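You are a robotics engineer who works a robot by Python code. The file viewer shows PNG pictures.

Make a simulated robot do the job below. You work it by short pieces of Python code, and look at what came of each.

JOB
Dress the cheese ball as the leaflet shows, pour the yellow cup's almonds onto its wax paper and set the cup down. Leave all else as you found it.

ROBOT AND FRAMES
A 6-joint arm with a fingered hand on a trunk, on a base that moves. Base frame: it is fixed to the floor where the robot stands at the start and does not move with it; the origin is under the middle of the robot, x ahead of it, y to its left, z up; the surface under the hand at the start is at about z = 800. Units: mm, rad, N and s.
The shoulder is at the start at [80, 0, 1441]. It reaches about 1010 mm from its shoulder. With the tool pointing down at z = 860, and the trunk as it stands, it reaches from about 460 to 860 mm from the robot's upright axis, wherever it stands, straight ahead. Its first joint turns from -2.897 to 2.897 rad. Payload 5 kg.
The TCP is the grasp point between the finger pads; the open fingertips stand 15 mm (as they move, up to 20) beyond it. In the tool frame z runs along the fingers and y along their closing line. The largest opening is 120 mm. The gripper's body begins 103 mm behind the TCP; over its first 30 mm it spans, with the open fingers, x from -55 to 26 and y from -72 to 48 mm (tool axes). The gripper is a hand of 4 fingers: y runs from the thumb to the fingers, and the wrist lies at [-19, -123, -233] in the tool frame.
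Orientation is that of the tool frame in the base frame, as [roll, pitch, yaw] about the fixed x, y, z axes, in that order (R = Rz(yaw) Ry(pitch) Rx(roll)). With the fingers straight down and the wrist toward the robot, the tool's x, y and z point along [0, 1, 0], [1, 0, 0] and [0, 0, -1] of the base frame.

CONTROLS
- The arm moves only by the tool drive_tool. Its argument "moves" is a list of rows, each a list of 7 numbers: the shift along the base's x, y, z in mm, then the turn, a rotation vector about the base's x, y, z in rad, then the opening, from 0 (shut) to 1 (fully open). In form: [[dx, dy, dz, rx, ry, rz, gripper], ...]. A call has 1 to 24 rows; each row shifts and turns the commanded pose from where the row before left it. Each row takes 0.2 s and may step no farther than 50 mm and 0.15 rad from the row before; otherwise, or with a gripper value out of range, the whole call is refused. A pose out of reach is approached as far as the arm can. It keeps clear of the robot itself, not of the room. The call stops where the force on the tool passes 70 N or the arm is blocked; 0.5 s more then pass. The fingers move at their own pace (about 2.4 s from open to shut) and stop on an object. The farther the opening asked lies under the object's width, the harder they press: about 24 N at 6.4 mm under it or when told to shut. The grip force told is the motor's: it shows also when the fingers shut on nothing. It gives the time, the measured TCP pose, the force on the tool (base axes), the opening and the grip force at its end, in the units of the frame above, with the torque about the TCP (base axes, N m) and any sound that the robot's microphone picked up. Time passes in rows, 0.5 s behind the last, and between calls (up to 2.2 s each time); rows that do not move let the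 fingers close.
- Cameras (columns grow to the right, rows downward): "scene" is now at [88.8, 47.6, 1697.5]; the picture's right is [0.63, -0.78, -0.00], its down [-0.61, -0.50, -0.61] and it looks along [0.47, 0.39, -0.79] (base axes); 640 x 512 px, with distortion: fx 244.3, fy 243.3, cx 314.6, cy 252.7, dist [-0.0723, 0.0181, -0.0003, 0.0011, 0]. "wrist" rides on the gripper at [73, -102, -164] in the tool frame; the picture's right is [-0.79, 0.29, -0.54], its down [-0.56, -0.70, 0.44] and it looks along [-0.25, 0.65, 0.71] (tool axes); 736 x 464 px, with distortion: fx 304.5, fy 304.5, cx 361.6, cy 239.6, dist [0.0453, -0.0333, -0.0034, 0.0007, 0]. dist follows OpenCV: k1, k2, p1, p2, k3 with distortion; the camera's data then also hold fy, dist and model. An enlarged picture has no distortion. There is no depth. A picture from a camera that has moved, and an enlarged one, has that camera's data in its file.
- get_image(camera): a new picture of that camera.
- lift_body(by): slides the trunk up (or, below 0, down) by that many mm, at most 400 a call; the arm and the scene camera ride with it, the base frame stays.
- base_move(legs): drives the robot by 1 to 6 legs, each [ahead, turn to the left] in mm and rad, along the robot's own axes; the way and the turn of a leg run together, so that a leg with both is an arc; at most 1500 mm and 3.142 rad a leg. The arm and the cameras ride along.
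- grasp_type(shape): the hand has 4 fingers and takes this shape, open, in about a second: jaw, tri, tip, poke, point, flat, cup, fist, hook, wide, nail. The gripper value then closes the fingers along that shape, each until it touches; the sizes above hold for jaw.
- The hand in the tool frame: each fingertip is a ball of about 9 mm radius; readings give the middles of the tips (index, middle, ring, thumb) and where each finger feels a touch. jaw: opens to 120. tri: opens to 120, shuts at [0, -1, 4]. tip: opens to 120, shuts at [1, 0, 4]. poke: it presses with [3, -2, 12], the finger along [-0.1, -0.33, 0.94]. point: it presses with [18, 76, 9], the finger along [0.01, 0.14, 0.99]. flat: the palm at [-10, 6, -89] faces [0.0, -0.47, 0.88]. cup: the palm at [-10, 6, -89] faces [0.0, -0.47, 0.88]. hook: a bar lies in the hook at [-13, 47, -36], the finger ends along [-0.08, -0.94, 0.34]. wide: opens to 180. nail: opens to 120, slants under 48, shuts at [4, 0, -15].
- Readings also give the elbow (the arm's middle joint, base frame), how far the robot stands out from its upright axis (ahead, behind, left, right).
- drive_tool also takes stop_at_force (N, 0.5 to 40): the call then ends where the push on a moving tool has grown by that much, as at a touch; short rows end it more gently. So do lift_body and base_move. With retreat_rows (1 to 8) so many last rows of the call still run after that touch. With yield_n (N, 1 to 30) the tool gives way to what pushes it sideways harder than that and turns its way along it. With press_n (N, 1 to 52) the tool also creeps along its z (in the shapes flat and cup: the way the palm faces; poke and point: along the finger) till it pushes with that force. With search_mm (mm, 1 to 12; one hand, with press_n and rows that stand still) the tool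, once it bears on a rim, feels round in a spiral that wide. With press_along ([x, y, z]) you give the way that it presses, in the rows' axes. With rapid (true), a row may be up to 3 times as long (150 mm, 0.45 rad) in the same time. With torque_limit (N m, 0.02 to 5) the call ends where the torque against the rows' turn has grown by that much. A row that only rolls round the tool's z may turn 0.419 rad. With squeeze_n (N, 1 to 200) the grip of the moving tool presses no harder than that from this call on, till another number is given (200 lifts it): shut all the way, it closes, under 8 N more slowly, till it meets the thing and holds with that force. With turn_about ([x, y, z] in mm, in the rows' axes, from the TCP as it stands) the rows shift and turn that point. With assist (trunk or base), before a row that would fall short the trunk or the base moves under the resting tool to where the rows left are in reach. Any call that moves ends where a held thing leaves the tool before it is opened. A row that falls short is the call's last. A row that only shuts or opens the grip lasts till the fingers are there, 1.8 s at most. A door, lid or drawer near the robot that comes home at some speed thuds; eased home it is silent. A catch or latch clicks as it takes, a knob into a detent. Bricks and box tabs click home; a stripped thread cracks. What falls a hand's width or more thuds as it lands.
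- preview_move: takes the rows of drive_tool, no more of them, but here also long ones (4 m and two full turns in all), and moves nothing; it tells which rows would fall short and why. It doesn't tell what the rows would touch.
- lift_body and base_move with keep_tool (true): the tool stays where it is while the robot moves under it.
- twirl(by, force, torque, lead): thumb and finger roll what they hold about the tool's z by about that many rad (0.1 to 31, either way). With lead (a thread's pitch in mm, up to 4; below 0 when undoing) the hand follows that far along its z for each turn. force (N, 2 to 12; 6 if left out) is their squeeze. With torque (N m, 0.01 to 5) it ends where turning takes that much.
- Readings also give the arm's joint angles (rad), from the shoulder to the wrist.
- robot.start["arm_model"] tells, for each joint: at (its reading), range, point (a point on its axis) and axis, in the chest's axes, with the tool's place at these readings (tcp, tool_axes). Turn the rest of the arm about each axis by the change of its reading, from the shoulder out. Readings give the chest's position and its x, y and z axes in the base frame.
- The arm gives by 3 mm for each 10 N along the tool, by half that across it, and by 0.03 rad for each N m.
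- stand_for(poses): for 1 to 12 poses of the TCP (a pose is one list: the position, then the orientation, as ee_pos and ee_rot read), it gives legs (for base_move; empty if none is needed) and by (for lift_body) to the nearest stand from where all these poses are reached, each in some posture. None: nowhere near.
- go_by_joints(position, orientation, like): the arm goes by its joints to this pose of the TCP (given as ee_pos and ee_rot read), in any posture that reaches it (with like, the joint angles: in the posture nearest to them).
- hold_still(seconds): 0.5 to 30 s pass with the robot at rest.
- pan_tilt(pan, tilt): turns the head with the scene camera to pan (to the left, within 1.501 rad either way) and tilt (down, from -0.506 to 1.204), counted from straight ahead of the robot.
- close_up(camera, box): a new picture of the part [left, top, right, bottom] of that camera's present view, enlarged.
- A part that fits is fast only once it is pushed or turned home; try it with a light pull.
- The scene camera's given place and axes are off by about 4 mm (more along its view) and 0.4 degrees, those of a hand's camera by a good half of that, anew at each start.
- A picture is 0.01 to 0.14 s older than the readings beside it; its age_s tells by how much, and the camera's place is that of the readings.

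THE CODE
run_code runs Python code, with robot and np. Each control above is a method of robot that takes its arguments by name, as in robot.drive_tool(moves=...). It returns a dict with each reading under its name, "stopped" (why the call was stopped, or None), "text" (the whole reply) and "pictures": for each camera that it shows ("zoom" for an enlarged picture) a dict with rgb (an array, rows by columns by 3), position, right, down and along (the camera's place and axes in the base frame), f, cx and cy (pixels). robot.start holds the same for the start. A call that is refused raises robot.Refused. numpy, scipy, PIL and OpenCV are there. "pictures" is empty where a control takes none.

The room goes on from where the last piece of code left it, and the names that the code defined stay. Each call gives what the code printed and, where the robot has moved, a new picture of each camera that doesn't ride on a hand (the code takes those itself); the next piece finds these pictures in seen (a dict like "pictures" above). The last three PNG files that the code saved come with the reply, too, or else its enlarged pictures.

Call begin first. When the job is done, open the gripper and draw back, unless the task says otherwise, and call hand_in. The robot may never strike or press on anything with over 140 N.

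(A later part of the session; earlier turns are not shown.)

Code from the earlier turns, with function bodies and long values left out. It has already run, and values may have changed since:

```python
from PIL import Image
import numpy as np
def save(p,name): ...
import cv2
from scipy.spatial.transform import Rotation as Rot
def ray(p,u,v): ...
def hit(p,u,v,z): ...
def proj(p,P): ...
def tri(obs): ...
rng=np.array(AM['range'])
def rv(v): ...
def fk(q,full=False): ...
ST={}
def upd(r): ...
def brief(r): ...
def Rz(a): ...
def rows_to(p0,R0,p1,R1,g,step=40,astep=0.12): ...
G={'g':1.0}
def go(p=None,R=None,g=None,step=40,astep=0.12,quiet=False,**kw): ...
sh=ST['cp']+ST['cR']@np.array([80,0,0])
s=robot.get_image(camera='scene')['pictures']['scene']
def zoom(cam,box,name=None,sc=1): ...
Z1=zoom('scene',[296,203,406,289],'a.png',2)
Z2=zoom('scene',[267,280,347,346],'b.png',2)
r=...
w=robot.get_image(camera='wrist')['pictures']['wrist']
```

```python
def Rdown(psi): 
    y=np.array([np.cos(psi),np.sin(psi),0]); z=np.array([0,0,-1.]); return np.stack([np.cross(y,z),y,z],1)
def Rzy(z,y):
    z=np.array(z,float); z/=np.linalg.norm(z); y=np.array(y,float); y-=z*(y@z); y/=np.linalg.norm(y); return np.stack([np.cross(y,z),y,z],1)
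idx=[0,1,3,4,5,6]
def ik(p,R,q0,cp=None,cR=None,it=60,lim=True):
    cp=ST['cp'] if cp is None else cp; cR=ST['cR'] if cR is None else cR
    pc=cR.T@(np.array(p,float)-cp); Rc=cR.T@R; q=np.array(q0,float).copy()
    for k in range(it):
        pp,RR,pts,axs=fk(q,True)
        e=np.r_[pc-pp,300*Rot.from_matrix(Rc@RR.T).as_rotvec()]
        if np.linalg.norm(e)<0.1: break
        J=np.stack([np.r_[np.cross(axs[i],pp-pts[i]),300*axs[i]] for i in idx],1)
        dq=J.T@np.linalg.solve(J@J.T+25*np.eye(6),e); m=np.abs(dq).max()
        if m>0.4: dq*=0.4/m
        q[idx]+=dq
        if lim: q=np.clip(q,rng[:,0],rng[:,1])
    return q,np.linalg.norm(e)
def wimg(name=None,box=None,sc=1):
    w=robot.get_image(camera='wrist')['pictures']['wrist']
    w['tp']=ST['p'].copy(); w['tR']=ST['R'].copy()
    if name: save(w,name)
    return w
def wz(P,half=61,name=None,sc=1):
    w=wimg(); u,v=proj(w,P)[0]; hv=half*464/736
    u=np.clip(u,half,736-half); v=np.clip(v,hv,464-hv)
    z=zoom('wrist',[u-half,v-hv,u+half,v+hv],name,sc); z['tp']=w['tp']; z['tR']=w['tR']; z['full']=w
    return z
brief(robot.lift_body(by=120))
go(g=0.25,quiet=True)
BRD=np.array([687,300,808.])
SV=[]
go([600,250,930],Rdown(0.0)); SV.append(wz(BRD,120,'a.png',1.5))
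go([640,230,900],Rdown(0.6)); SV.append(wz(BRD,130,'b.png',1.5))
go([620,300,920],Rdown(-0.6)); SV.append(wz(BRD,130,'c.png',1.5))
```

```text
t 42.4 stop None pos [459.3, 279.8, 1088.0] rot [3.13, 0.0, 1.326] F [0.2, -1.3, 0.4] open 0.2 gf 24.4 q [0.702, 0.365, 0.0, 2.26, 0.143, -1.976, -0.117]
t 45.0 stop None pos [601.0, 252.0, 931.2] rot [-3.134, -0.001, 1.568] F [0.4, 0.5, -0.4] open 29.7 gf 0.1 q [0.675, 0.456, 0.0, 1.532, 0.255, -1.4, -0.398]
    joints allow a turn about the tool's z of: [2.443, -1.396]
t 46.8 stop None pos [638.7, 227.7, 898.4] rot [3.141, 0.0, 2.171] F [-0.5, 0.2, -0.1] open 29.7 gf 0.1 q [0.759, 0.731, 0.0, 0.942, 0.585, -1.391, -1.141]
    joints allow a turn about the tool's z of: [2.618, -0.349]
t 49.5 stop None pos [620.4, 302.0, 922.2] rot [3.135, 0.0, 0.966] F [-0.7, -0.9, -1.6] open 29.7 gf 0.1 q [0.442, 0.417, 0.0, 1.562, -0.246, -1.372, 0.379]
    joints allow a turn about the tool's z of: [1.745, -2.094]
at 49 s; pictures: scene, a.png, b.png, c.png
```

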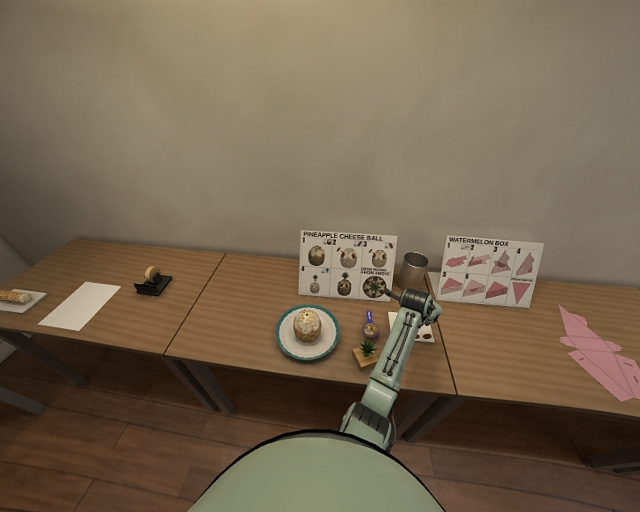

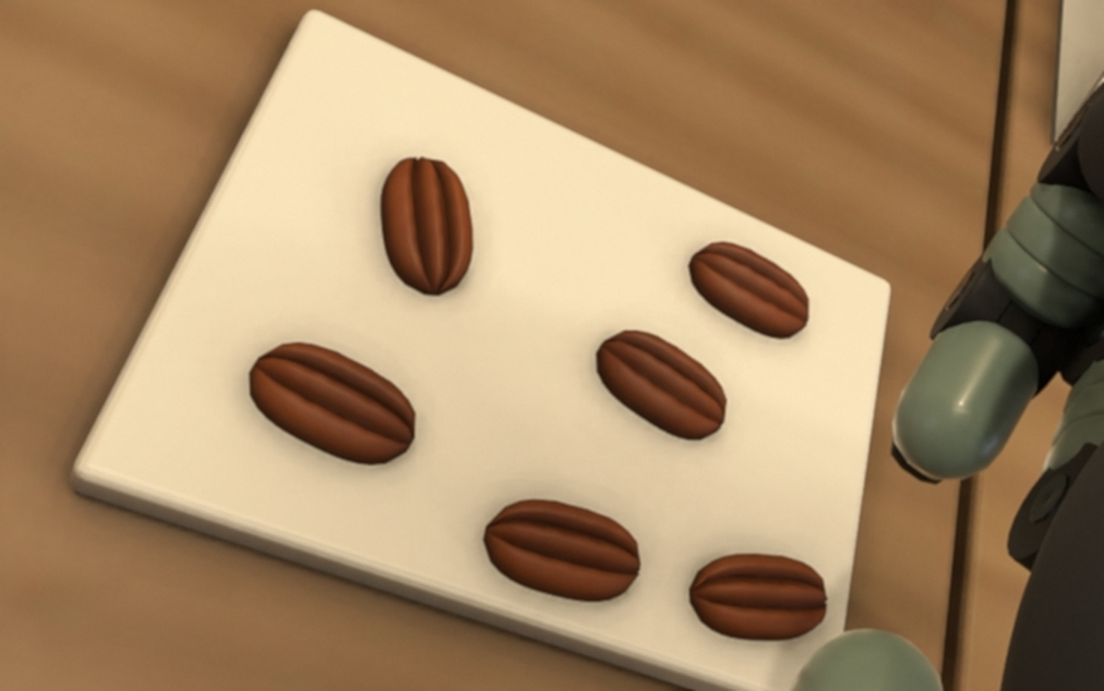

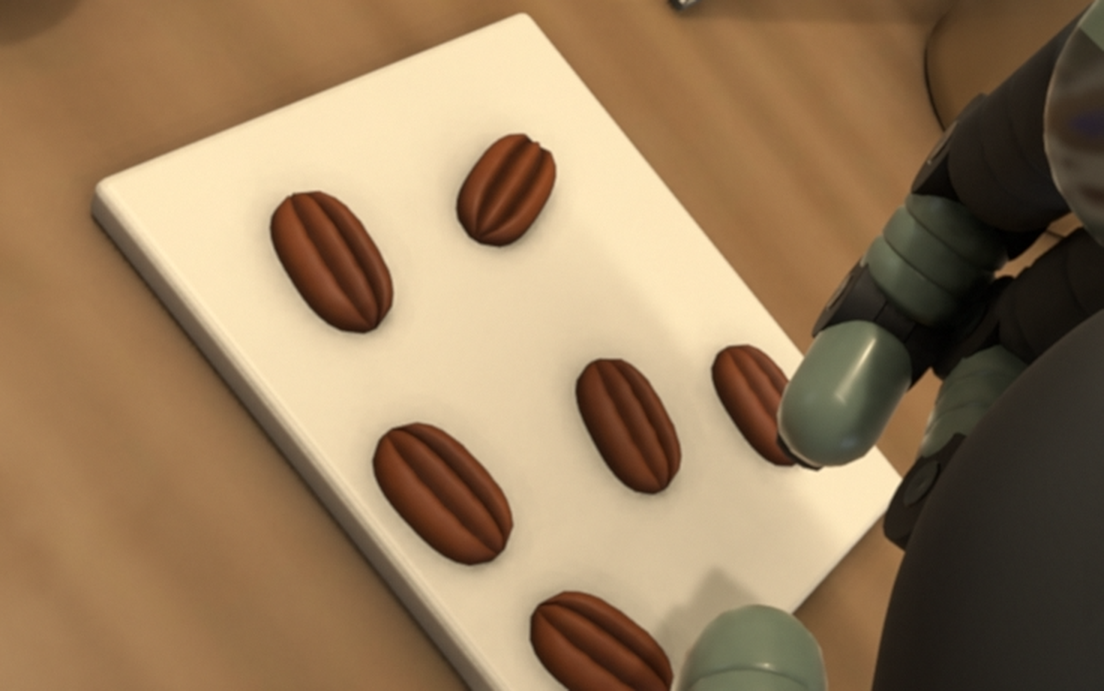

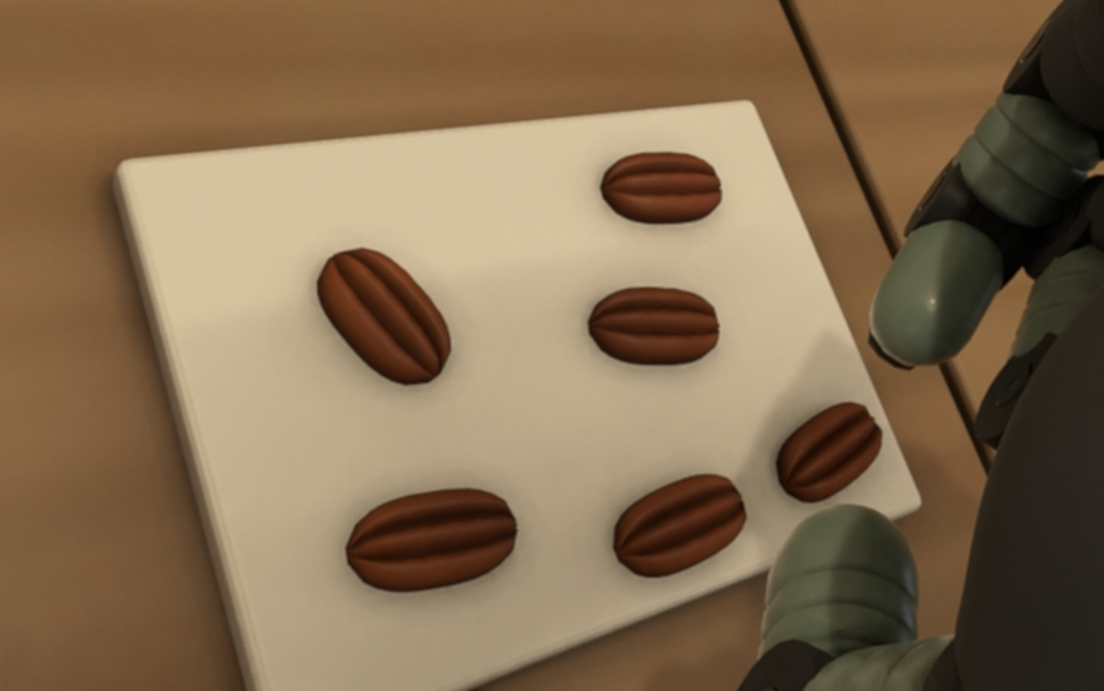

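```python
go([650,350,930],Rdown(-1.3)); SV.append(wz(BRD,130,'a.png',1))
go([620,280,960],Rdown(-0.2)); SV.append(wz(BRD,110,'b.png',1))
def seg_pecans(p,minA=600):
    im=p['rgb'].astype(float); R_,G_,B_=im[...,0],im[...,1],im[...,2]
    m=((G_/(R_+1)<0.62)&(R_>12)).astype('uint8')
    m=cv2.morphologyEx(m,cv2.MORPH_CLOSE,np.ones((5,5),'uint8')); m=cv2.morphologyEx(m,cv2.MORPH_OPEN,np.ones((7,7),'uint8'))
    cs,_=cv2.findContours(m,cv2.RETR_EXTERNAL,cv2.CHAIN_APPROX_NONE); out=[]
    for c in cs:
        a=cv2.contourArea(c)
        if a<minA or a>20000: continue
        h=cv2.convexHull(c)
        if a/cv2.contourArea(h)<0.93: continue
        M=cv2.moments(c); out.append(dict(uv=(M['m10']/M['m00'],M['m01']/M['m00']),c=c[:,0].astype(float),a=a))
    return out
ims=[]
for p in SV:
    o=seg_pecans(p); im=p['rgb'].copy()
    for d in o:
        cv2.polylines(im,[d['c'].astype('int32')],True,(0,255,0),1)
        P=np.array([hit(p,u,v,811) for u,v in d['c']])[:,:2].astype('float32'); (cx,cy),(a,b),an=cv2.fitEllipse(P)
        print(hit(p,*d['uv'],811),round(a,1),round(b,1),round(an))
    ims.append(im); print()
Image.fromarray(np.vstack([np.hstack(ims[:2]),np.hstack(ims[2:4])])).save('c.png')
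```

```text
t 51.2 stop None pos [650.3, 348.3, 930.5] rot [-3.139, 0.002, 0.278] F [0.9, 0.4, -0.1] open 29.7 gf 0.2 q [0.241, 0.628, 0.0, 1.229, -0.618, -1.637, 1.18]
    joints allow a turn about the tool's z of: [0.698, -2.618]
t 53.6 stop None pos [620.0, 281.3, 959.1] rot [3.141, 0.003, 1.369] F [-0.1, -0.4, -0.1] open 29.7 gf 0.1 q [0.571, 0.466, 0.0, 1.599, 0.075, -1.424, -0.115]
    joints allow a turn about the tool's z of: [2.094, -1.745]
[658.4 227.2 811. ] 20.5 36.7 31
[642.7 273.7 811. ] 21.1 35.8 20
[644.2 331.7 811. ] 21.6 35.5 5
[693.7 271.7 811. ] 22.3 35.5 2
[734.1 262.8 811. ] 22.6 35.4 10
[694.9 338.2 811. ] 20.6 36.4 122

[658.7 232.3 811. ] 19.7 33.8 44
[643.1 276.2 811. ] 21.9 35.3 17
[693.7 274.2 811. ] 22.5 35.2 178
[644.7 333.8 811. ] 21.6 35.7 1
[694.9 340.6 811. ] 19.5 37.6 124

[642.2 332.1 811. ] 20.1 35.9 7
[640.6 274.4 811. ] 19.5 36.8 18
[656.2 228.2 811. ] 19.5 37.3 27
[691.3 272.5 811. ] 20.6 36.0 4
[692.9 338.5 811. ] 21.5 35.2 124
[731.3 263.8 811. ] 20.7 36.2 10

[641.3 332.  811. ] 20.0 36.4 2
[692.7 338.5 811. ] 20.9 35.6 127
[639.6 273.8 811. ] 20.4 36.5 13
[690.5 272.  811. ] 19.3 37.3 179
[655.2 227.2 811. ] 20.8 36.3 23
[730.8 263.2 811. ] 19.4 37.1 6

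[641.3 275.5 811. ] 20.2 36.2 19
[656. 232. 811.] 19.6 31.2 41
[642.9 333.4 811. ] 20.9 35.6 6
[692.2 273.5 811. ] 21.5 35.6 2
[732.6 264.7 811. ] 21.6 35.8 10
[693.6 339.9 811. ] 20.9 35.8 122
at 54 s; pictures: scene, a.png, b.png, c.png
```

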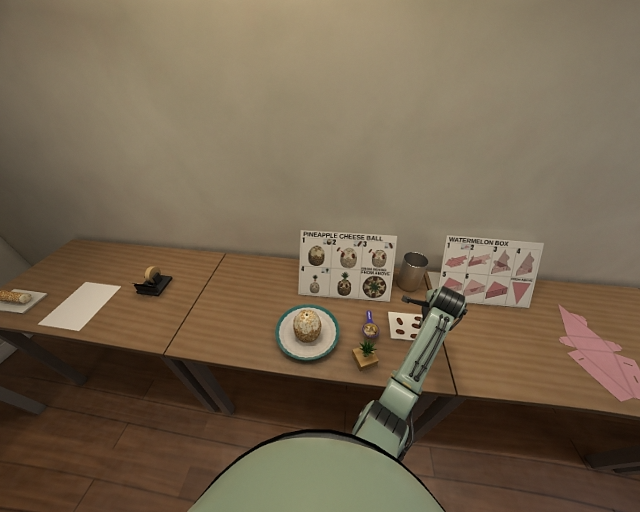

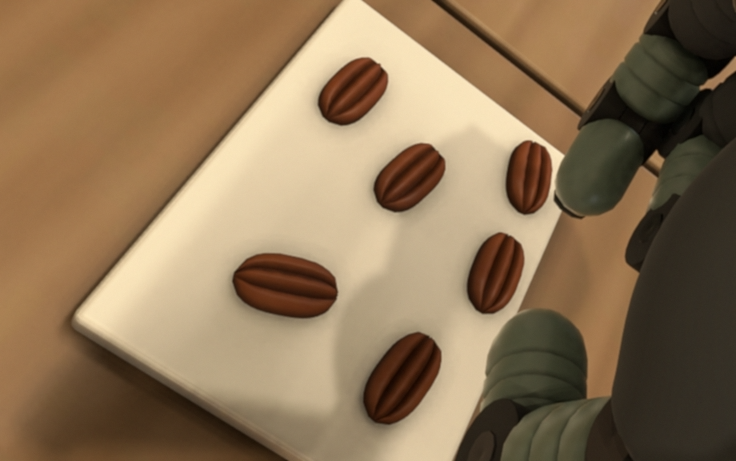

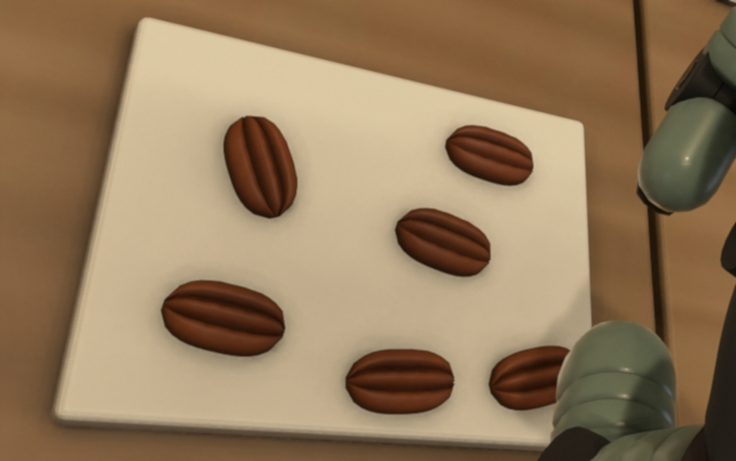

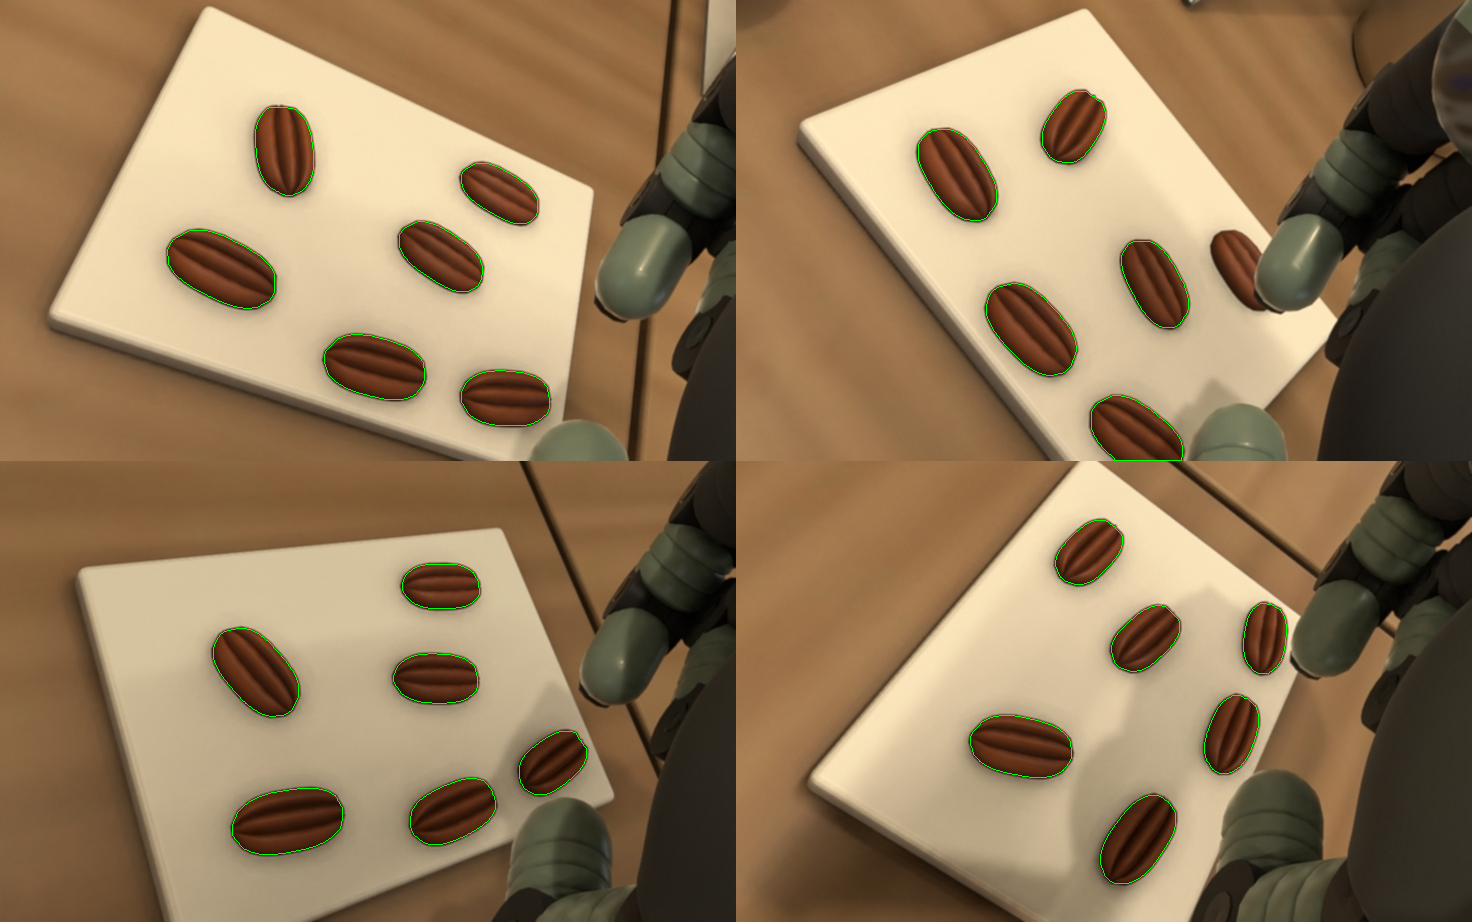

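```python
P0=np.array([[643,333],[641,275],[657,227.5],[693.5,339],[692,273],[732,263.5]],float)
OBS=[[] for _ in P0]
for k,p in enumerate(SV):
    for d in seg_pecans(p):
        h=hit(p,*d['uv'],811); j=np.argmin(np.linalg.norm(P0-h[:2],axis=1))
        if j==2 and k in(1,4): continue
        OBS[j].append((p,*d['uv']))
for o in OBS: print(tri(o))
Z4=Z2
print('hole ray',hit(Z2,627/2,209/2,920),hit(Z2,627/2,209/2,930),hit(Z2,627/2,209/2,940))
go([560,400,1030],Rdown(0.2))
BC=np.array([520,690,880.])
BV=[]
go([520,560,1020],Rdown(0.9)); BV.append(wz(BC,100,'a.png',1.5))
go([470,640,1020],Rdown(0.0)); BV.append(wz(BC,100,'b.png',1.5))
go([490,740,1020],Rdown(-0.9)); BV.append(wz(BC,100,'c.png',1.5))
```

```text
(array([642.2, 332.8, 813.8]), [1.33, 0.94, 0.7, 0.65, 0.98])
(array([640.5, 275.7, 814.3]), [1.38, 0.83, 0.74, 0.45, 0.85])
(array([655.9, 229.2, 813.7]), [1.21, 0.83, 0.42])
(array([692.6, 339.3, 813.4]), [1.3, 0.45, 0.7, 0.3, 0.93])
(array([690.8, 273.7, 814.1]), [1.5, 0.61, 0.82, 0.48, 0.83])
(array([730.7, 264.8, 813.7]), [1.57, 0.82, 0.34, 0.86])
hole ray [530.6 689.4 920. ] [522.7 686.1 930. ] [514.8 682.8 940. ]
t 55.1 stop None pos [560.8, 397.2, 1028.8] rot [-3.14, -0.002, 1.773] F [0.6, -0.6, 0.9] open 29.7 gf 0.1 q [0.473, 0.407, 0.0, 1.941, 0.262, -1.742, -0.307]
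    joints allow a turn about the tool's z of: [1.396, -0.873]
t 56.8 stop None pos [518.3, 559.8, 1017.6] rot [-3.139, 0.004, 2.47] F [0.2, -1.1, -0.4] open 29.7 gf 0.0 q [0.26, 0.389, 0.0, 1.927, 0.518, -1.845, -0.654]
    joints allow a turn about the tool's z of: [1.745, -0.349]
t 58.8 stop None pos [470.3, 643.4, 1023.4] rot [3.138, -0.008, 1.56] F [0.5, -1.1, 0.3] open 29.7 gf 0.1 q [-0.182, 0.248, 0.0, 2.171, -0.255, -1.806, 0.295]
    joints allow a turn about the tool's z of: [0.524, -1.396]
t 60.7 stop None pos [487.3, 722.0, 1018.1] rot [3.139, -0.01, 0.85] F [-0.4, 1.0, 0.4] open 29.7 gf 0.1 q [-0.454, 0.475, 0.0, 1.777, -0.717, -2.007, 1.023]
    out of reach, approached as far as the arm can: row 7 (row 7: joint 5 at its end (1 is at the shoulder); short by 6.0 mm and 0.052 rad)
    joints allow a turn about the tool's z of: [0.0, -2.443]
at 61 s; pictures: scene, a.png, b.png, c.png
```

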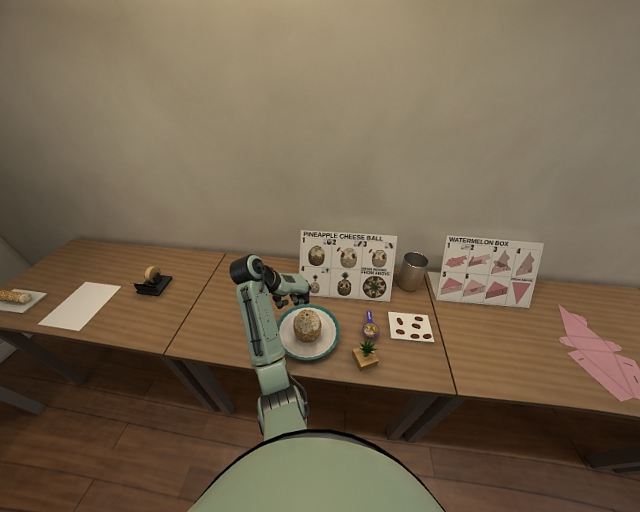

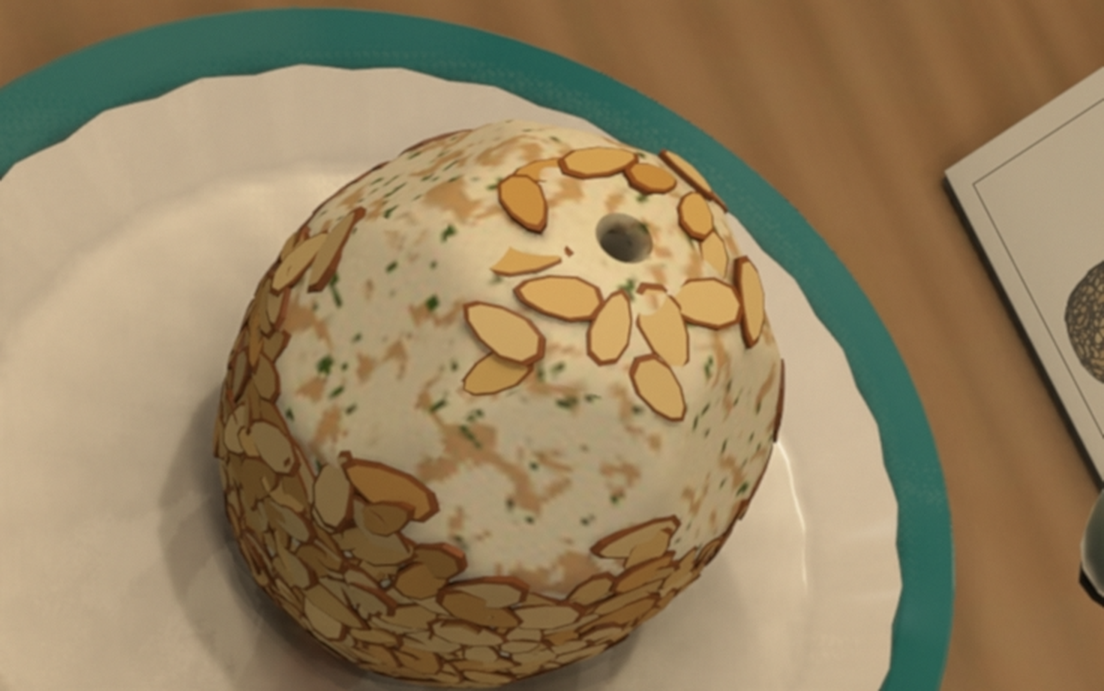

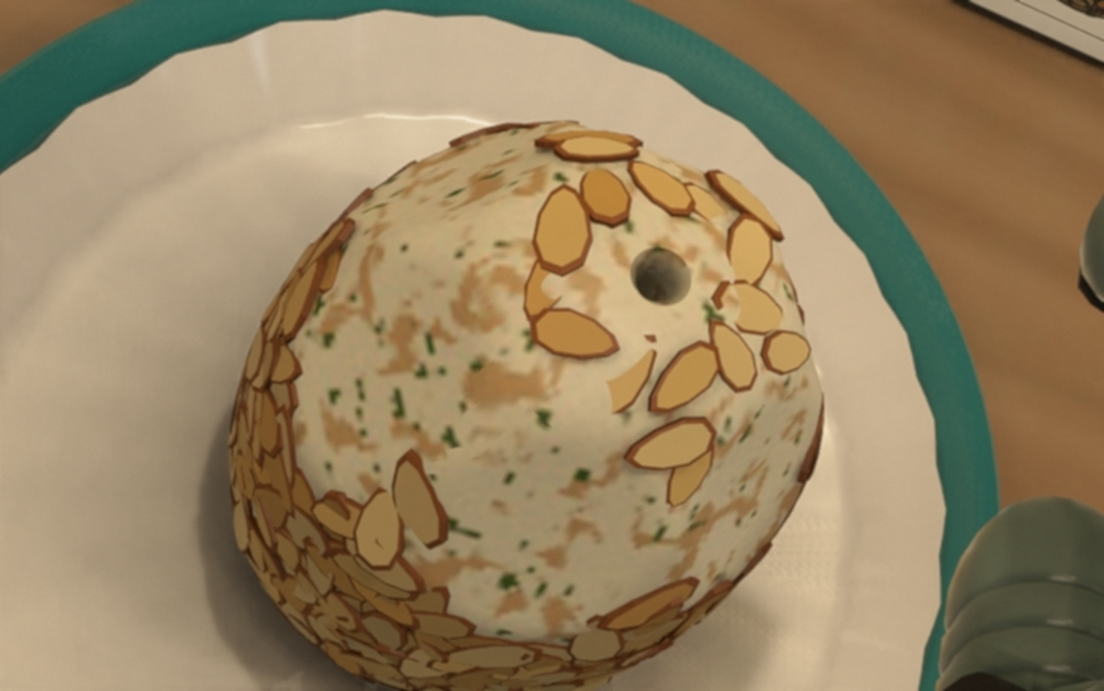

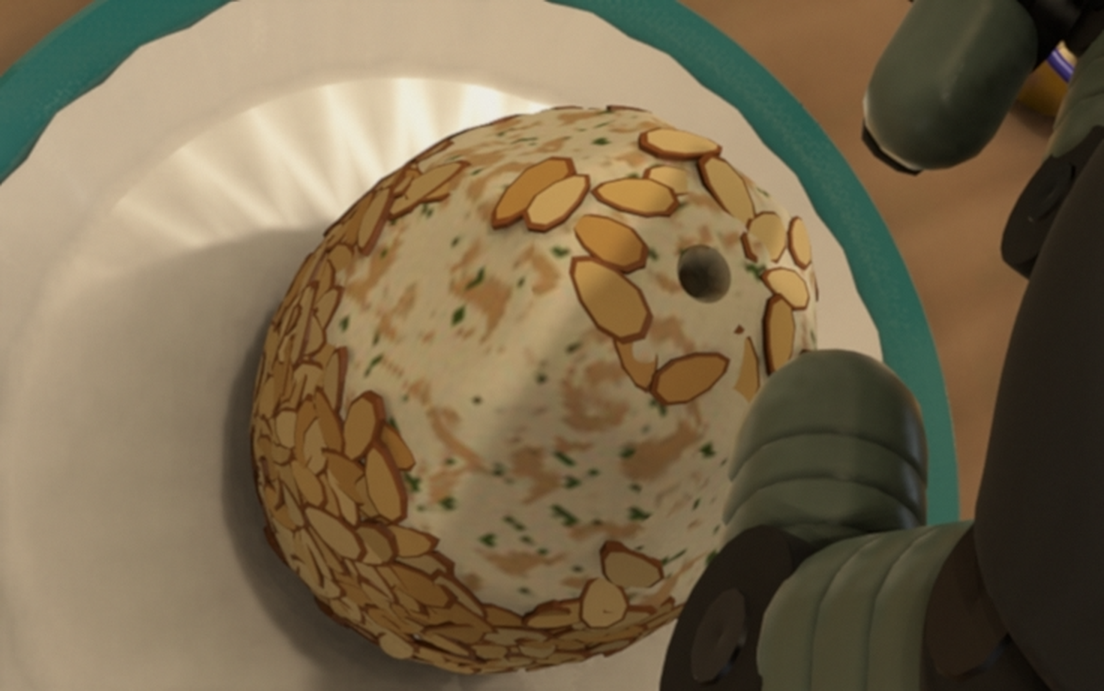

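```python
def T(views,sc,**pts):
    out={}
    for n,l in pts.items():
        X,e=tri([(views[i],(uv[0]+.5)/sc-.5,(uv[1]+.5)/sc-.5) for i,uv in enumerate(l) if uv]); out[n]=X; print(n,X,e)
    return out
FT=T(BV,1.5,hole=[(624,238),(660,276),(704,273)],A=[(432,303),(582,476),None],B=[(448,233),(543,416),(706,450)],C=[(324,365),(508,581),None],
 D=[None,(397,402),(563,515)],E=[None,(430,343),(565,458)],F=[None,(327,339),(449,503)],G=[None,(404,247),(477,400)],H=[(569,251),(650,338),(739,330)],I=[(627,288),(709,313),(753,269)],J=[(439,405),(657,537),None],K=[None,(450,436),(637,514)],L=[None,(334,395),(487,540)])
H0=FT['hole']
for n,X in FT.items(): d=X-H0; print(n,round(np.hypot(*d[:2]),1),round(X[2],1),round(np.degrees(np.arctan2(d[1],d[0]))))
# leaflet corners from scene
for n,(u,v) in dict(BL=(12,866),BR=(1154,954)).items(): print(n,hit(Z1,u/2,v/2,802))
s=seen['scene']
Z5=zoom('scene',[292,222,402,310],'a.png',2)
```

```text
hole [516.3 684.  932.6] [0.21, 0.64, 0.46]
A [485.  677.1 917.8] [0.44, 0.44]
B [487.9 688.  923.9] [0.08, 0.45, 0.41]
C [471.9 676.2 895.3] [0.28, 0.28]
D [485.5 708.  905.6] [0.47, 0.47]
E [493.7 709.  913.7] [0.5, 0.5]
F [493.4 723.3 895.5] [0.62, 0.62]
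G [506.7 721.5 912.5] [0.48, 0.48]
H [505.3 680.3 932.7] [0.33, 0.65, 0.36]
I [515.4 673.6 932.3] [0.13, 0.61, 0.57]
J [485.2 659.9 911.6] [0.83, 0.83]
K [481.7 698.2 913.1] [0.38, 0.38]
L [486.1 717.1 893.5] [0.4, 0.4]
hole 0.0 932.6 0
A 32.1 917.8 -168
B 28.7 923.9 172
C 45.1 895.3 -170
D 39.1 905.6 142
E 33.8 913.7 132
F 45.5 895.5 120
G 38.7 912.5 104
H 11.6 932.7 -162
I 10.4 932.3 -95
J 39.3 911.6 -142
K 37.4 913.1 158
L 44.9 893.5 132
BL [701.5 800.  802. ]
BR [799.5 389.  802. ]
at 61 s; pictures: a.png
```

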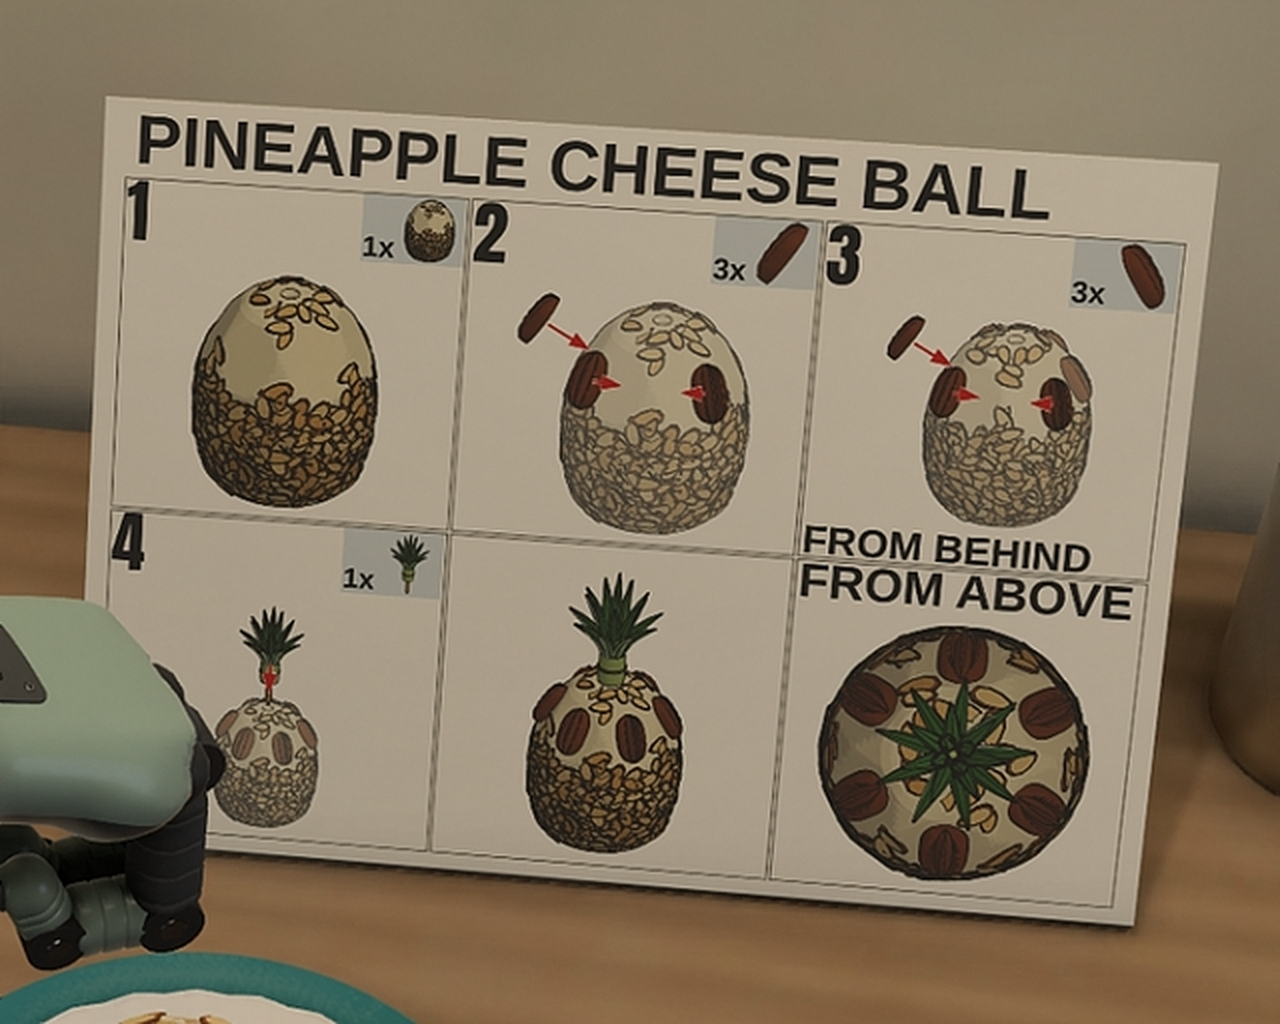

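```python
LF=T([Z1,Z5],2,TL=[(43,55),(106,97)],TR=[(1250,117),(1219,164)],BR=[(1154,954),(1134,924)])
go([520,640,1040],Rdown(0.2))
R=rv(np.array([np.sin(0.5),-np.cos(0.5),0])*0.45)@Rdown(0.5)
go([640,440,990],R)
w=wimg('a.png')
LV1=wz([800,465,865],85,'b.png',1.8)
LV2=wz([770,595,870],70,'c.png',1.8)
```

```text
TL [ 842.3  833.3 1066.8] [0.35, 0.35]
TR [ 938.1  424.9 1068.5] [0.32, 0.32]
BR [797.8 389.1 803.8] [0.27, 0.27]
t 62.8 stop None pos [519.8, 639.4, 1040.2] rot [3.139, 0.005, 1.776] F [0.1, -0.2, -0.2] open 29.7 gf 0.0 q [-0.077, 0.365, 0.0, 2.053, -0.075, -1.772, 0.072]
    joints allow a turn about the tool's z of: [0.873, -1.222]
t 64.6 stop None pos [641.6, 436.4, 991.9] rot [2.695, -0.001, 2.067] F [0.2, 0.0, -0.6] open 29.7 gf 0.0 q [0.532, 0.337, 0.0, 1.669, 0.745, -1.189, -0.764]
    joints allow a turn about the tool's z of: [2.443, -1.745]
at 65 s; pictures: scene, a.png, b.png, c.png
```

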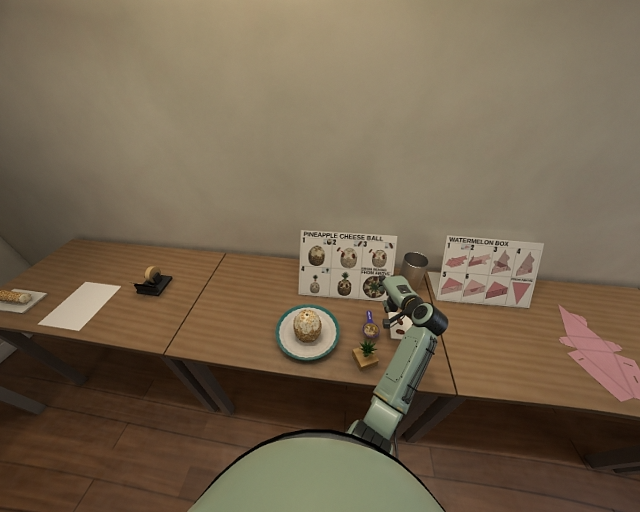

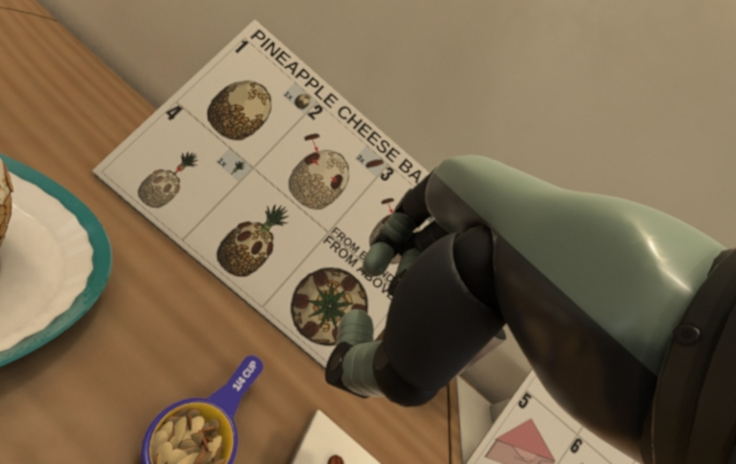

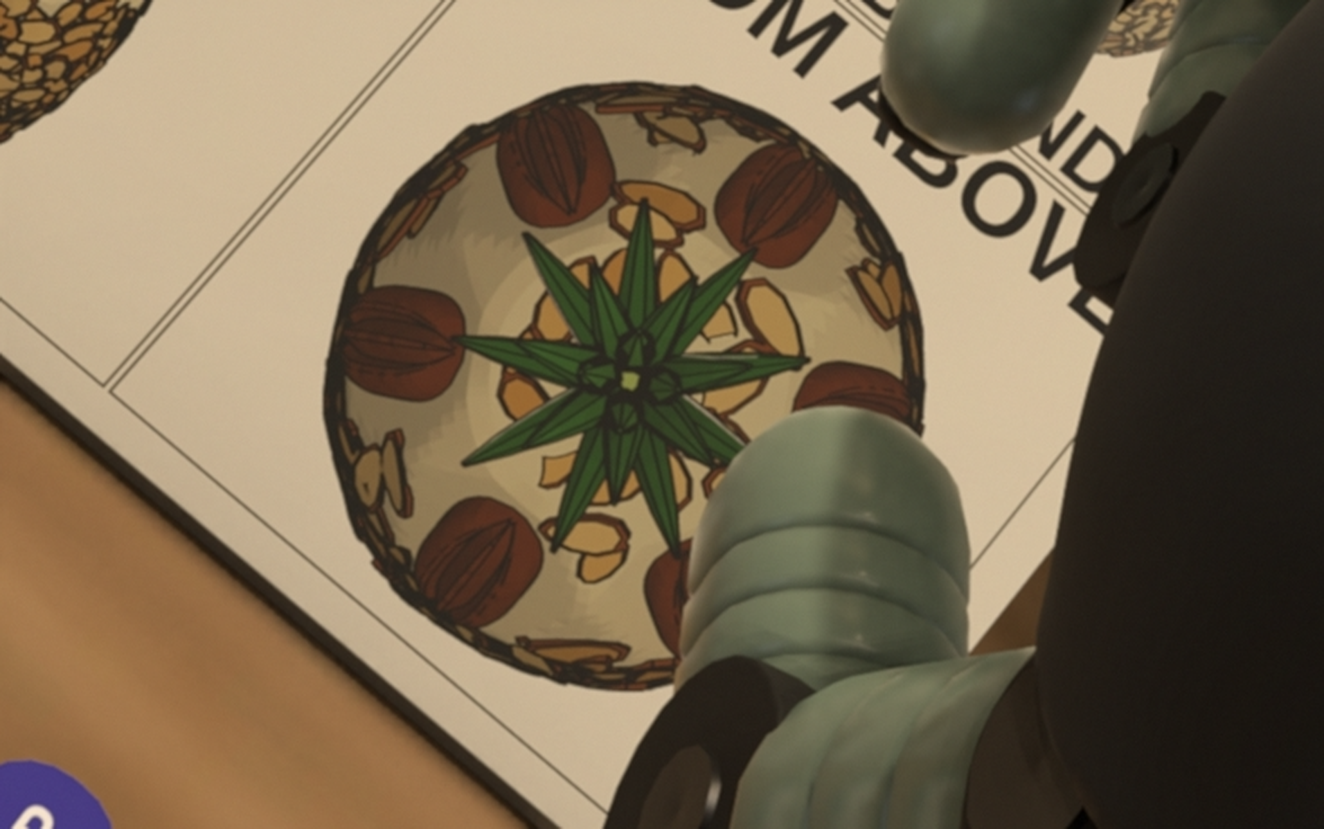

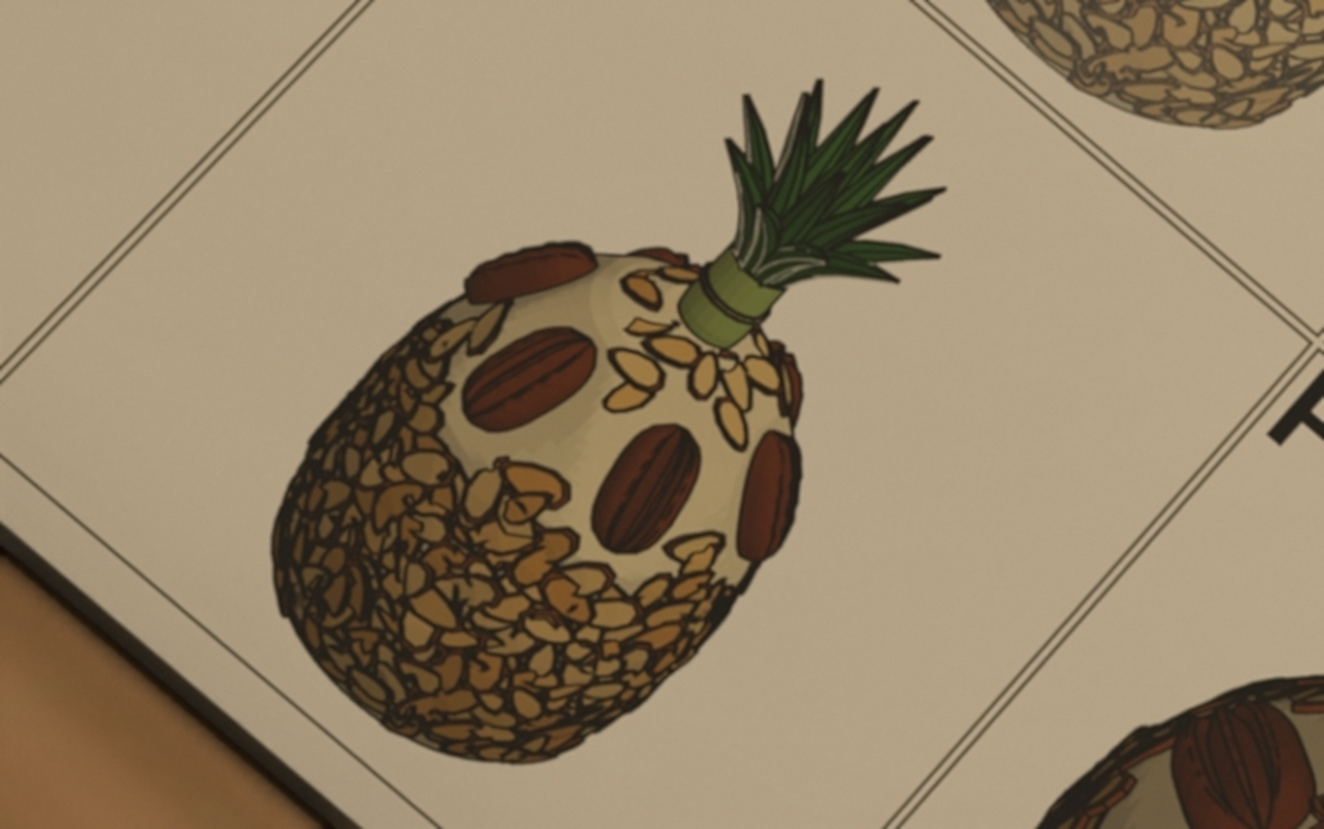

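```python
from scipy.optimize import least_squares
AL=T(BV,1.5,M1=[(504,333),(671,443),None],M2=[(497,374),(690,477),None],M3=[(558,298),(684,377),(779,334)],M4=[(609,327),(733,356),(787,289)],M5=[(657,387),(787,352),(799,242)],M6=[(523,203),(573,333),(689,377)],M7=[(597,162),(562,229),(610,298)],M9=[(336,250),(420,499),(631,565)],M10=[(389,486),(645,603),None],M12=[None,(596,148),(557,202)],M13=[(749,302),(744,204),(680,144)],M14=[(295,262),(377,528),(603,602)])
AL['hole']=H0
ex=LF['TR']-LF['TL']; ex/=np.linalg.norm(ex); ey=LF['TR']-LF['BR']; ey-=ex*(ey@ex); ey/=np.linalg.norm(ey); en=np.cross(ex,ey)
def onleaf(p,u,v,sc=1.8):
    o,d=ray(p,u/sc,v/sc); X=o+d*((LF['BR']-o)@en)/(d@en); return np.array([(X-LF['BR'])@ex,(X-LF['BR'])@ey])
o1=dict(M1=(586,533),M2=(600,566),M6=(522,392),M9=(397,472),M10=(570,651),M12=(645,222),M13=(771,318),M14=(370,478),hole=(630,381))
o2=dict(M1=(635,369),M2=(626,398),M3=(671,351),M4=(705,374),M5=(732,424),M6=(641,290),M7=(680,273),M9=(490,328),M10=(533,480),M14=(453,338))
def lcam(x,P,D):
    az,el,s,u0,v0=x[:5]; c=np.array([np.cos(az)*np.cos(el),np.sin(az)*np.cos(el),np.sin(el)]); r=np.array([-np.sin(az),np.cos(az),0]); u=np.cross(c,r)
    P=np.atleast_2d(P)-np.array([H0[0],H0[1],900]); k=1/(1-(P@c)/D)
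    return np.stack([s*k*(P@r)+u0,s*k*(P@u)+v0],1)
for D in [1e6,600,350]:
    U1=np.array([onleaf(LV1,*uv) for uv in o1.values()]);X1=np.array([AL[k] for k in o1])
    U2=np.array([onleaf(LV2,*uv) for uv in o2.values()]);X2=np.array([AL[k] for k in o2])
    f1=least_squares(lambda x:(lcam([x[0],np.pi/2,*x[1:]],X1,D)-U1).ravel(),[3.35,1,-70,70]); c1=[f1.x[0],np.pi/2,*f1.x[1:]]
    f2=least_squares(lambda x:(lcam(x,X2,D)-U2).ravel(),[3.8,0.5,0.6,-200,70]); c2=f2.x
    print(D,'az',np.degrees(c1[0]),round(c1[2],3),np.sqrt(np.mean(f1.fun**2)),'|',np.degrees(c2[:2]),round(c2[2],3),np.sqrt(np.mean(f2.fun**2)))
    for nm,a,b in [('front',(478,562),(529,379)),('left',(403,343),(532,273))]:
        ua=onleaf(LV1,*a); ub=onleaf(LV2,*b)
        f=least_squares(lambda X:np.r_[lcam(c1,X,D)[0]-ua,lcam(c2,X,D)[0]-ub],H0); d=f.x-H0
        print('  ',nm,f.x,'r',np.hypot(*d[:2]),'az',np.degrees(np.arctan2(d[1],d[0])),f.fun)
    for a in [(555,163),(776,204)]:
        ua=onleaf(LV1,*a); f=least_squares(lambda X:lcam(c1,[*X,908],D)[0]-ua,H0[:2]); d=f.x-H0[:2]; print('   r',np.hypot(*d[:2]),'az',np.degrees(np.arctan2(d[1],d[0])))
```

```text
M1 [494.4 667.7 924.8] [0.24, 0.24]
M2 [493.  661.4 921. ] [0.61, 0.61]
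M3 [503.1 671.7 931.1] [0.23, 0.57, 0.78]
M4 [511.3 666.3 930.6] [0.16, 0.34, 0.21]
M5 [520.6 657.  925.5] [0.2, 0.47, 0.35]
M6 [499.7 691.3 930.6] [0.02, 0.37, 0.36]
M7 [515.4 701.9 930.2] [0.13, 0.51, 0.63]
M9 [474.5 696.2 902.5] [0.21, 0.57, 0.4]
M10 [480.9 652.8 893.4] [0.41, 0.41]
M12 [535.2 704.3 925.6] [0.33, 0.33]
M13 [543.1 676.2 924.9] [0.29, 0.75, 0.5]
M14 [470.1 698.9 893.3] [0.27, 0.57, 0.78]
1000000.0 az 192.05809193197743 0.97 0.6662560567171304 | [227.2  32.2] 0.564 0.19708204180273606
   front [476.6 674.8 907.2] r 40.73843154845756 az -167.06909208731972 [-0. -0.  0. -0.]
   left [488.8 713.4 908.1] r 40.2962664320197 az 133.02453220752437 [-0.1 -0.1  0.2 -0. ]
   r 40.36678980702855 az 71.85323361077019
   r 40.29726285398589 az 11.969077105127056
600 az 192.03029712351344 0.956 0.8213881693598736 | [226.7  33.2] 0.544 0.28319856363153884
   front [476.8 674.8 907.5] r 40.556275076204045 az -166.92509107159077 [ 0.   0.  -0.1  0. ]
   left [488.8 713.7 907.9] r 40.47812468068092 az 132.80609532531744 [-0.3 -0.2  0.7 -0. ]
   r 40.49187879106355 az 71.50886275145346
   r 40.581532040357054 az 11.865315478511304
350 az 192.01062611541835 0.944 1.100796228753826 | [226.3  34. ] 0.528 0.38279250979580787
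   front [476.9 674.7 907.8] r 40.43803920881011 az -166.8178962361764 [ 0.1  0.1 -0.2  0. ]
   left [488.8 713.9 907.6] r 40.66755128596616 az 132.63544900909503 [-0.5 -0.4  1.  -0.1]
   r 40.66013281540499 az 71.23910412640394
   r 40.87388540320809 az 11.790633150516786
at 65 s; pictures: none, as the robot has not moved
```

```python
AXB=H0[:2].copy()
def facet(azd,el=29.5):
    a=np.radians(azd); e=np.radians(el); er=np.array([np.cos(a),np.sin(a),0]); up=np.array([0,0,1.])
    n=er*np.cos(e)+up*np.sin(e); m=-er*np.sin(e)+up*np.cos(e)
    return np.r_[AXB,906.5]+38.3*er,n,m
def placeR(azd,sx,tilt=0):
    c,n,m=facet(azd,29.5+tilt); z=-n; x=m*sx; return np.stack([x,np.cross(z,x),z],1)
def body(q,cp=None,cR=None):
    cp=ST['cp'] if cp is None else cp; cR=ST['cR'] if cR is None else cR
    p,R,pts,axs=fk(q,True); W=lambda v:cp+cR@v; S=[]
    for t in np.linspace(0,1,8): S.append((*W(pts[1]*(1-t)+pts[3]*t),65))
    for t in np.linspace(0,1,9): S.append((*W(pts[3]*(1-t)+pts[5]*t),52))
    for t in (-35,35): S.append((*W(pts[5]+t*axs[5]),52))
    for v,r in [((-19,-90,-190),45),((-19,-60,-150),45),((-19,-25,-120),45),((-19,10,-95),45),((0,-50,-80),30),((0,45,-60),25),((-30,40,-60),25),((0,-50,-35),18),((73,-102,-164),25),((40,-105,-185),20)]: S.append((*W(p+R@np.array(v)),r))
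    return np.array(S)
LW=np.linalg.norm(LF['TR']-LF['TL']); LH=297
def clear(S):
    P=S[:,:3]; r=S[:,3]; o={}
    d=P-LF['BR']; a=np.clip(d@ex,-LW,0); b=np.clip(d@ey,0,LH); o['leaf']=(np.linalg.norm(d-a[:,None]*ex-b[:,None]*ey,axis=1)-r).min()
    def cap(c,z0,z1,rr): 
        C=np.c_[np.full(len(P),c[0]),np.full(len(P),c[1]),np.clip(P[:,2],z0,z1)]; return (np.linalg.norm(P-C,axis=1)-r-rr).min()
    o['ball']=cap(AXB,850,885,50); o['crown']=cap((492,452),820,865,45); o['tin']=cap((949,318),800,900,55)
    nn=P[:,0]*.978+P[:,1]*.208; o['table']=(np.hypot(np.maximum(480-nn,0),np.maximum(P[:,2]-800,0))-r).min()
    return {k:int(v) for k,v in o.items()}
def sols(p,R,cp=None,cR=None):
    out=[]
    for q5 in(-2,-0.8,0.8,2):
      for q6 in (-1.2,1.2):
        for q7 in (-2,0,2):
            q,e=ik(p,R,[0,0.5,0,1.5,q5,q6,q7],cp,cR,it=40)
            if e<0.5 and not any(np.abs(q-o).max()<0.05 for o in out): out.append(q)
    return out
def marg(q): return float(np.min(np.minimum(q-rng[:,0],rng[:,1]-q)[idx]))
np.set_printoptions(precision=2,suppress=True)
import time; t0=time.time()
print(ST['cp'])
for az in (192,132,252,72,312,12):
  for sx,tilt in ((1,0),(1,20),(-1,0)):
    for dz in (0,140):
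        c,n,m=facet(az); R=placeR(az,sx,tilt); cp=ST['cp']+[0,0,dz]
        for q in sols(c,R,cp):
            if q[5]<0 or az==192: print(az,sx,tilt,dz,q,round(marg(q),2),clear(body(q,cp)))
print(time.time()-t0)
```

```text
[ -88.2  443.7 1410.3]
192 1 0 0 [-0.61  0.01  0.    1.67 -1.14 -1.42  2.62] 0.38 {'leaf': 282, 'ball': 25, 'crown': 120, 'tin': 515, 'table': 84}
192 1 0 0 [-0.61  0.01  0.    1.67  2.    1.42 -0.52] 0.59 {'leaf': 282, 'ball': 25, 'crown': 120, 'tin': 515, 'table': 84}
192 1 0 140 [-0.61  0.09  0.    1.16  1.9   1.25 -0.11] 0.76 {'leaf': 282, 'ball': 25, 'crown': 120, 'tin': 515, 'table': 84}
192 1 20 0 [-0.54  0.12  0.    1.74 -0.91 -1.64  2.21] 0.37 {'leaf': 279, 'ball': 24, 'crown': 126, 'tin': 507, 'table': 107}
192 1 20 0 [-0.54  0.12  0.    1.74  2.23  1.64 -0.93] 0.37 {'leaf': 279, 'ball': 24, 'crown': 125, 'tin': 507, 'table': 107}
192 1 20 140 [-0.54  0.13  0.    1.31 -0.93 -1.38  2.54] 0.46 {'leaf': 279, 'ball': 24, 'crown': 126, 'tin': 507, 'table': 107}
192 1 20 140 [-0.54  0.13  0.    1.31  2.21  1.38 -0.6 ] 0.62 {'leaf': 279, 'ball': 24, 'crown': 126, 'tin': 507, 'table': 107}
192 -1 0 0 [ 0.08 -0.12  0.    1.91  0.88 -0.97 -2.2 ] 0.66 {'leaf': 283, 'ball': 25, 'crown': 118, 'tin': 503, 'table': 105}
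192 -1 0 0 [ 0.08 -0.12  0.    1.91 -2.27  0.97  0.95] 0.6 {'leaf': 283, 'ball': 25, 'crown': 118, 'tin': 503, 'table': 105}
192 -1 0 140 [ 0.08 -0.08  0.    1.46  1.19 -0.75 -2.66] 0.34 {'leaf': 283, 'ball': 25, 'crown': 118, 'tin': 503, 'table': 105}
192 -1 0 140 [ 0.08 -0.08  0.    1.46 -1.96  0.75  0.48] 0.91 {'leaf': 283, 'ball': 25, 'crown': 118, 'tin': 503, 'table': 105}
132 -1 0 0 [-0.6   0.1   0.    1.67 -0.99 -1.12 -0.14] 0.89 {'leaf': 226, 'ball': 25, 'crown': 200, 'tin': 561, 'table': 102}
132 -1 0 140 [-0.6   0.14  0.    1.2  -1.23 -0.93  0.32] 1.08 {'leaf': 226, 'ball': 25, 'crown': 200, 'tin': 561, 'table': 102}
252 1 0 0 [ 0.18 -0.12  0.    1.81  0.72 -0.7   0.46] 0.76 {'leaf': 225, 'ball': 25, 'crown': 37, 'tin': 416, 'table': 84}
252 1 0 140 [ 0.18 -0.05  0.    1.32  1.27 -0.46 -0.19] 1.11 {'leaf': 225, 'ball': 25, 'crown': 37, 'tin': 416, 'table': 84}
252 1 20 0 [ 0.06 -0.05  0.    1.94  0.2  -0.99  0.72] 0.63 {'leaf': 229, 'ball': 24, 'crown': 67, 'tin': 418, 'table': 107}
252 1 20 140 [ 0.06 -0.05  0.    1.53  0.31 -0.59  0.57] 1.04 {'leaf': 229, 'ball': 24, 'crown': 67, 'tin': 418, 'table': 107}
252 -1 0 0 [ 0.31  0.51  0.    1.06  1.13 -2.   -3.  ] 0.0 {'leaf': 215, 'ball': 25, 'crown': 10, 'tin': 305, 'table': 98}
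312 1 0 0 [ 0.32  0.66  0.    0.7   1.16 -1.58 -0.56] 0.43 {'leaf': 132, 'ball': 25, 'crown': 54, 'tin': 273, 'table': 84}
312 1 20 0 [ 0.26  0.5   0.    1.18  0.91 -1.55 -0.46] 0.45 {'leaf': 145, 'ball': 24, 'crown': 92, 'tin': 318, 'table': 107}
312 1 20 140 [ 0.26  0.68  0.    0.42  1.   -1.22 -0.94] 0.39 {'leaf': 145, 'ball': 24, 'crown': 92, 'tin': 333, 'table': 107}
47.56005358695984
at 65 s; pictures: none, as the robot has not moved
```

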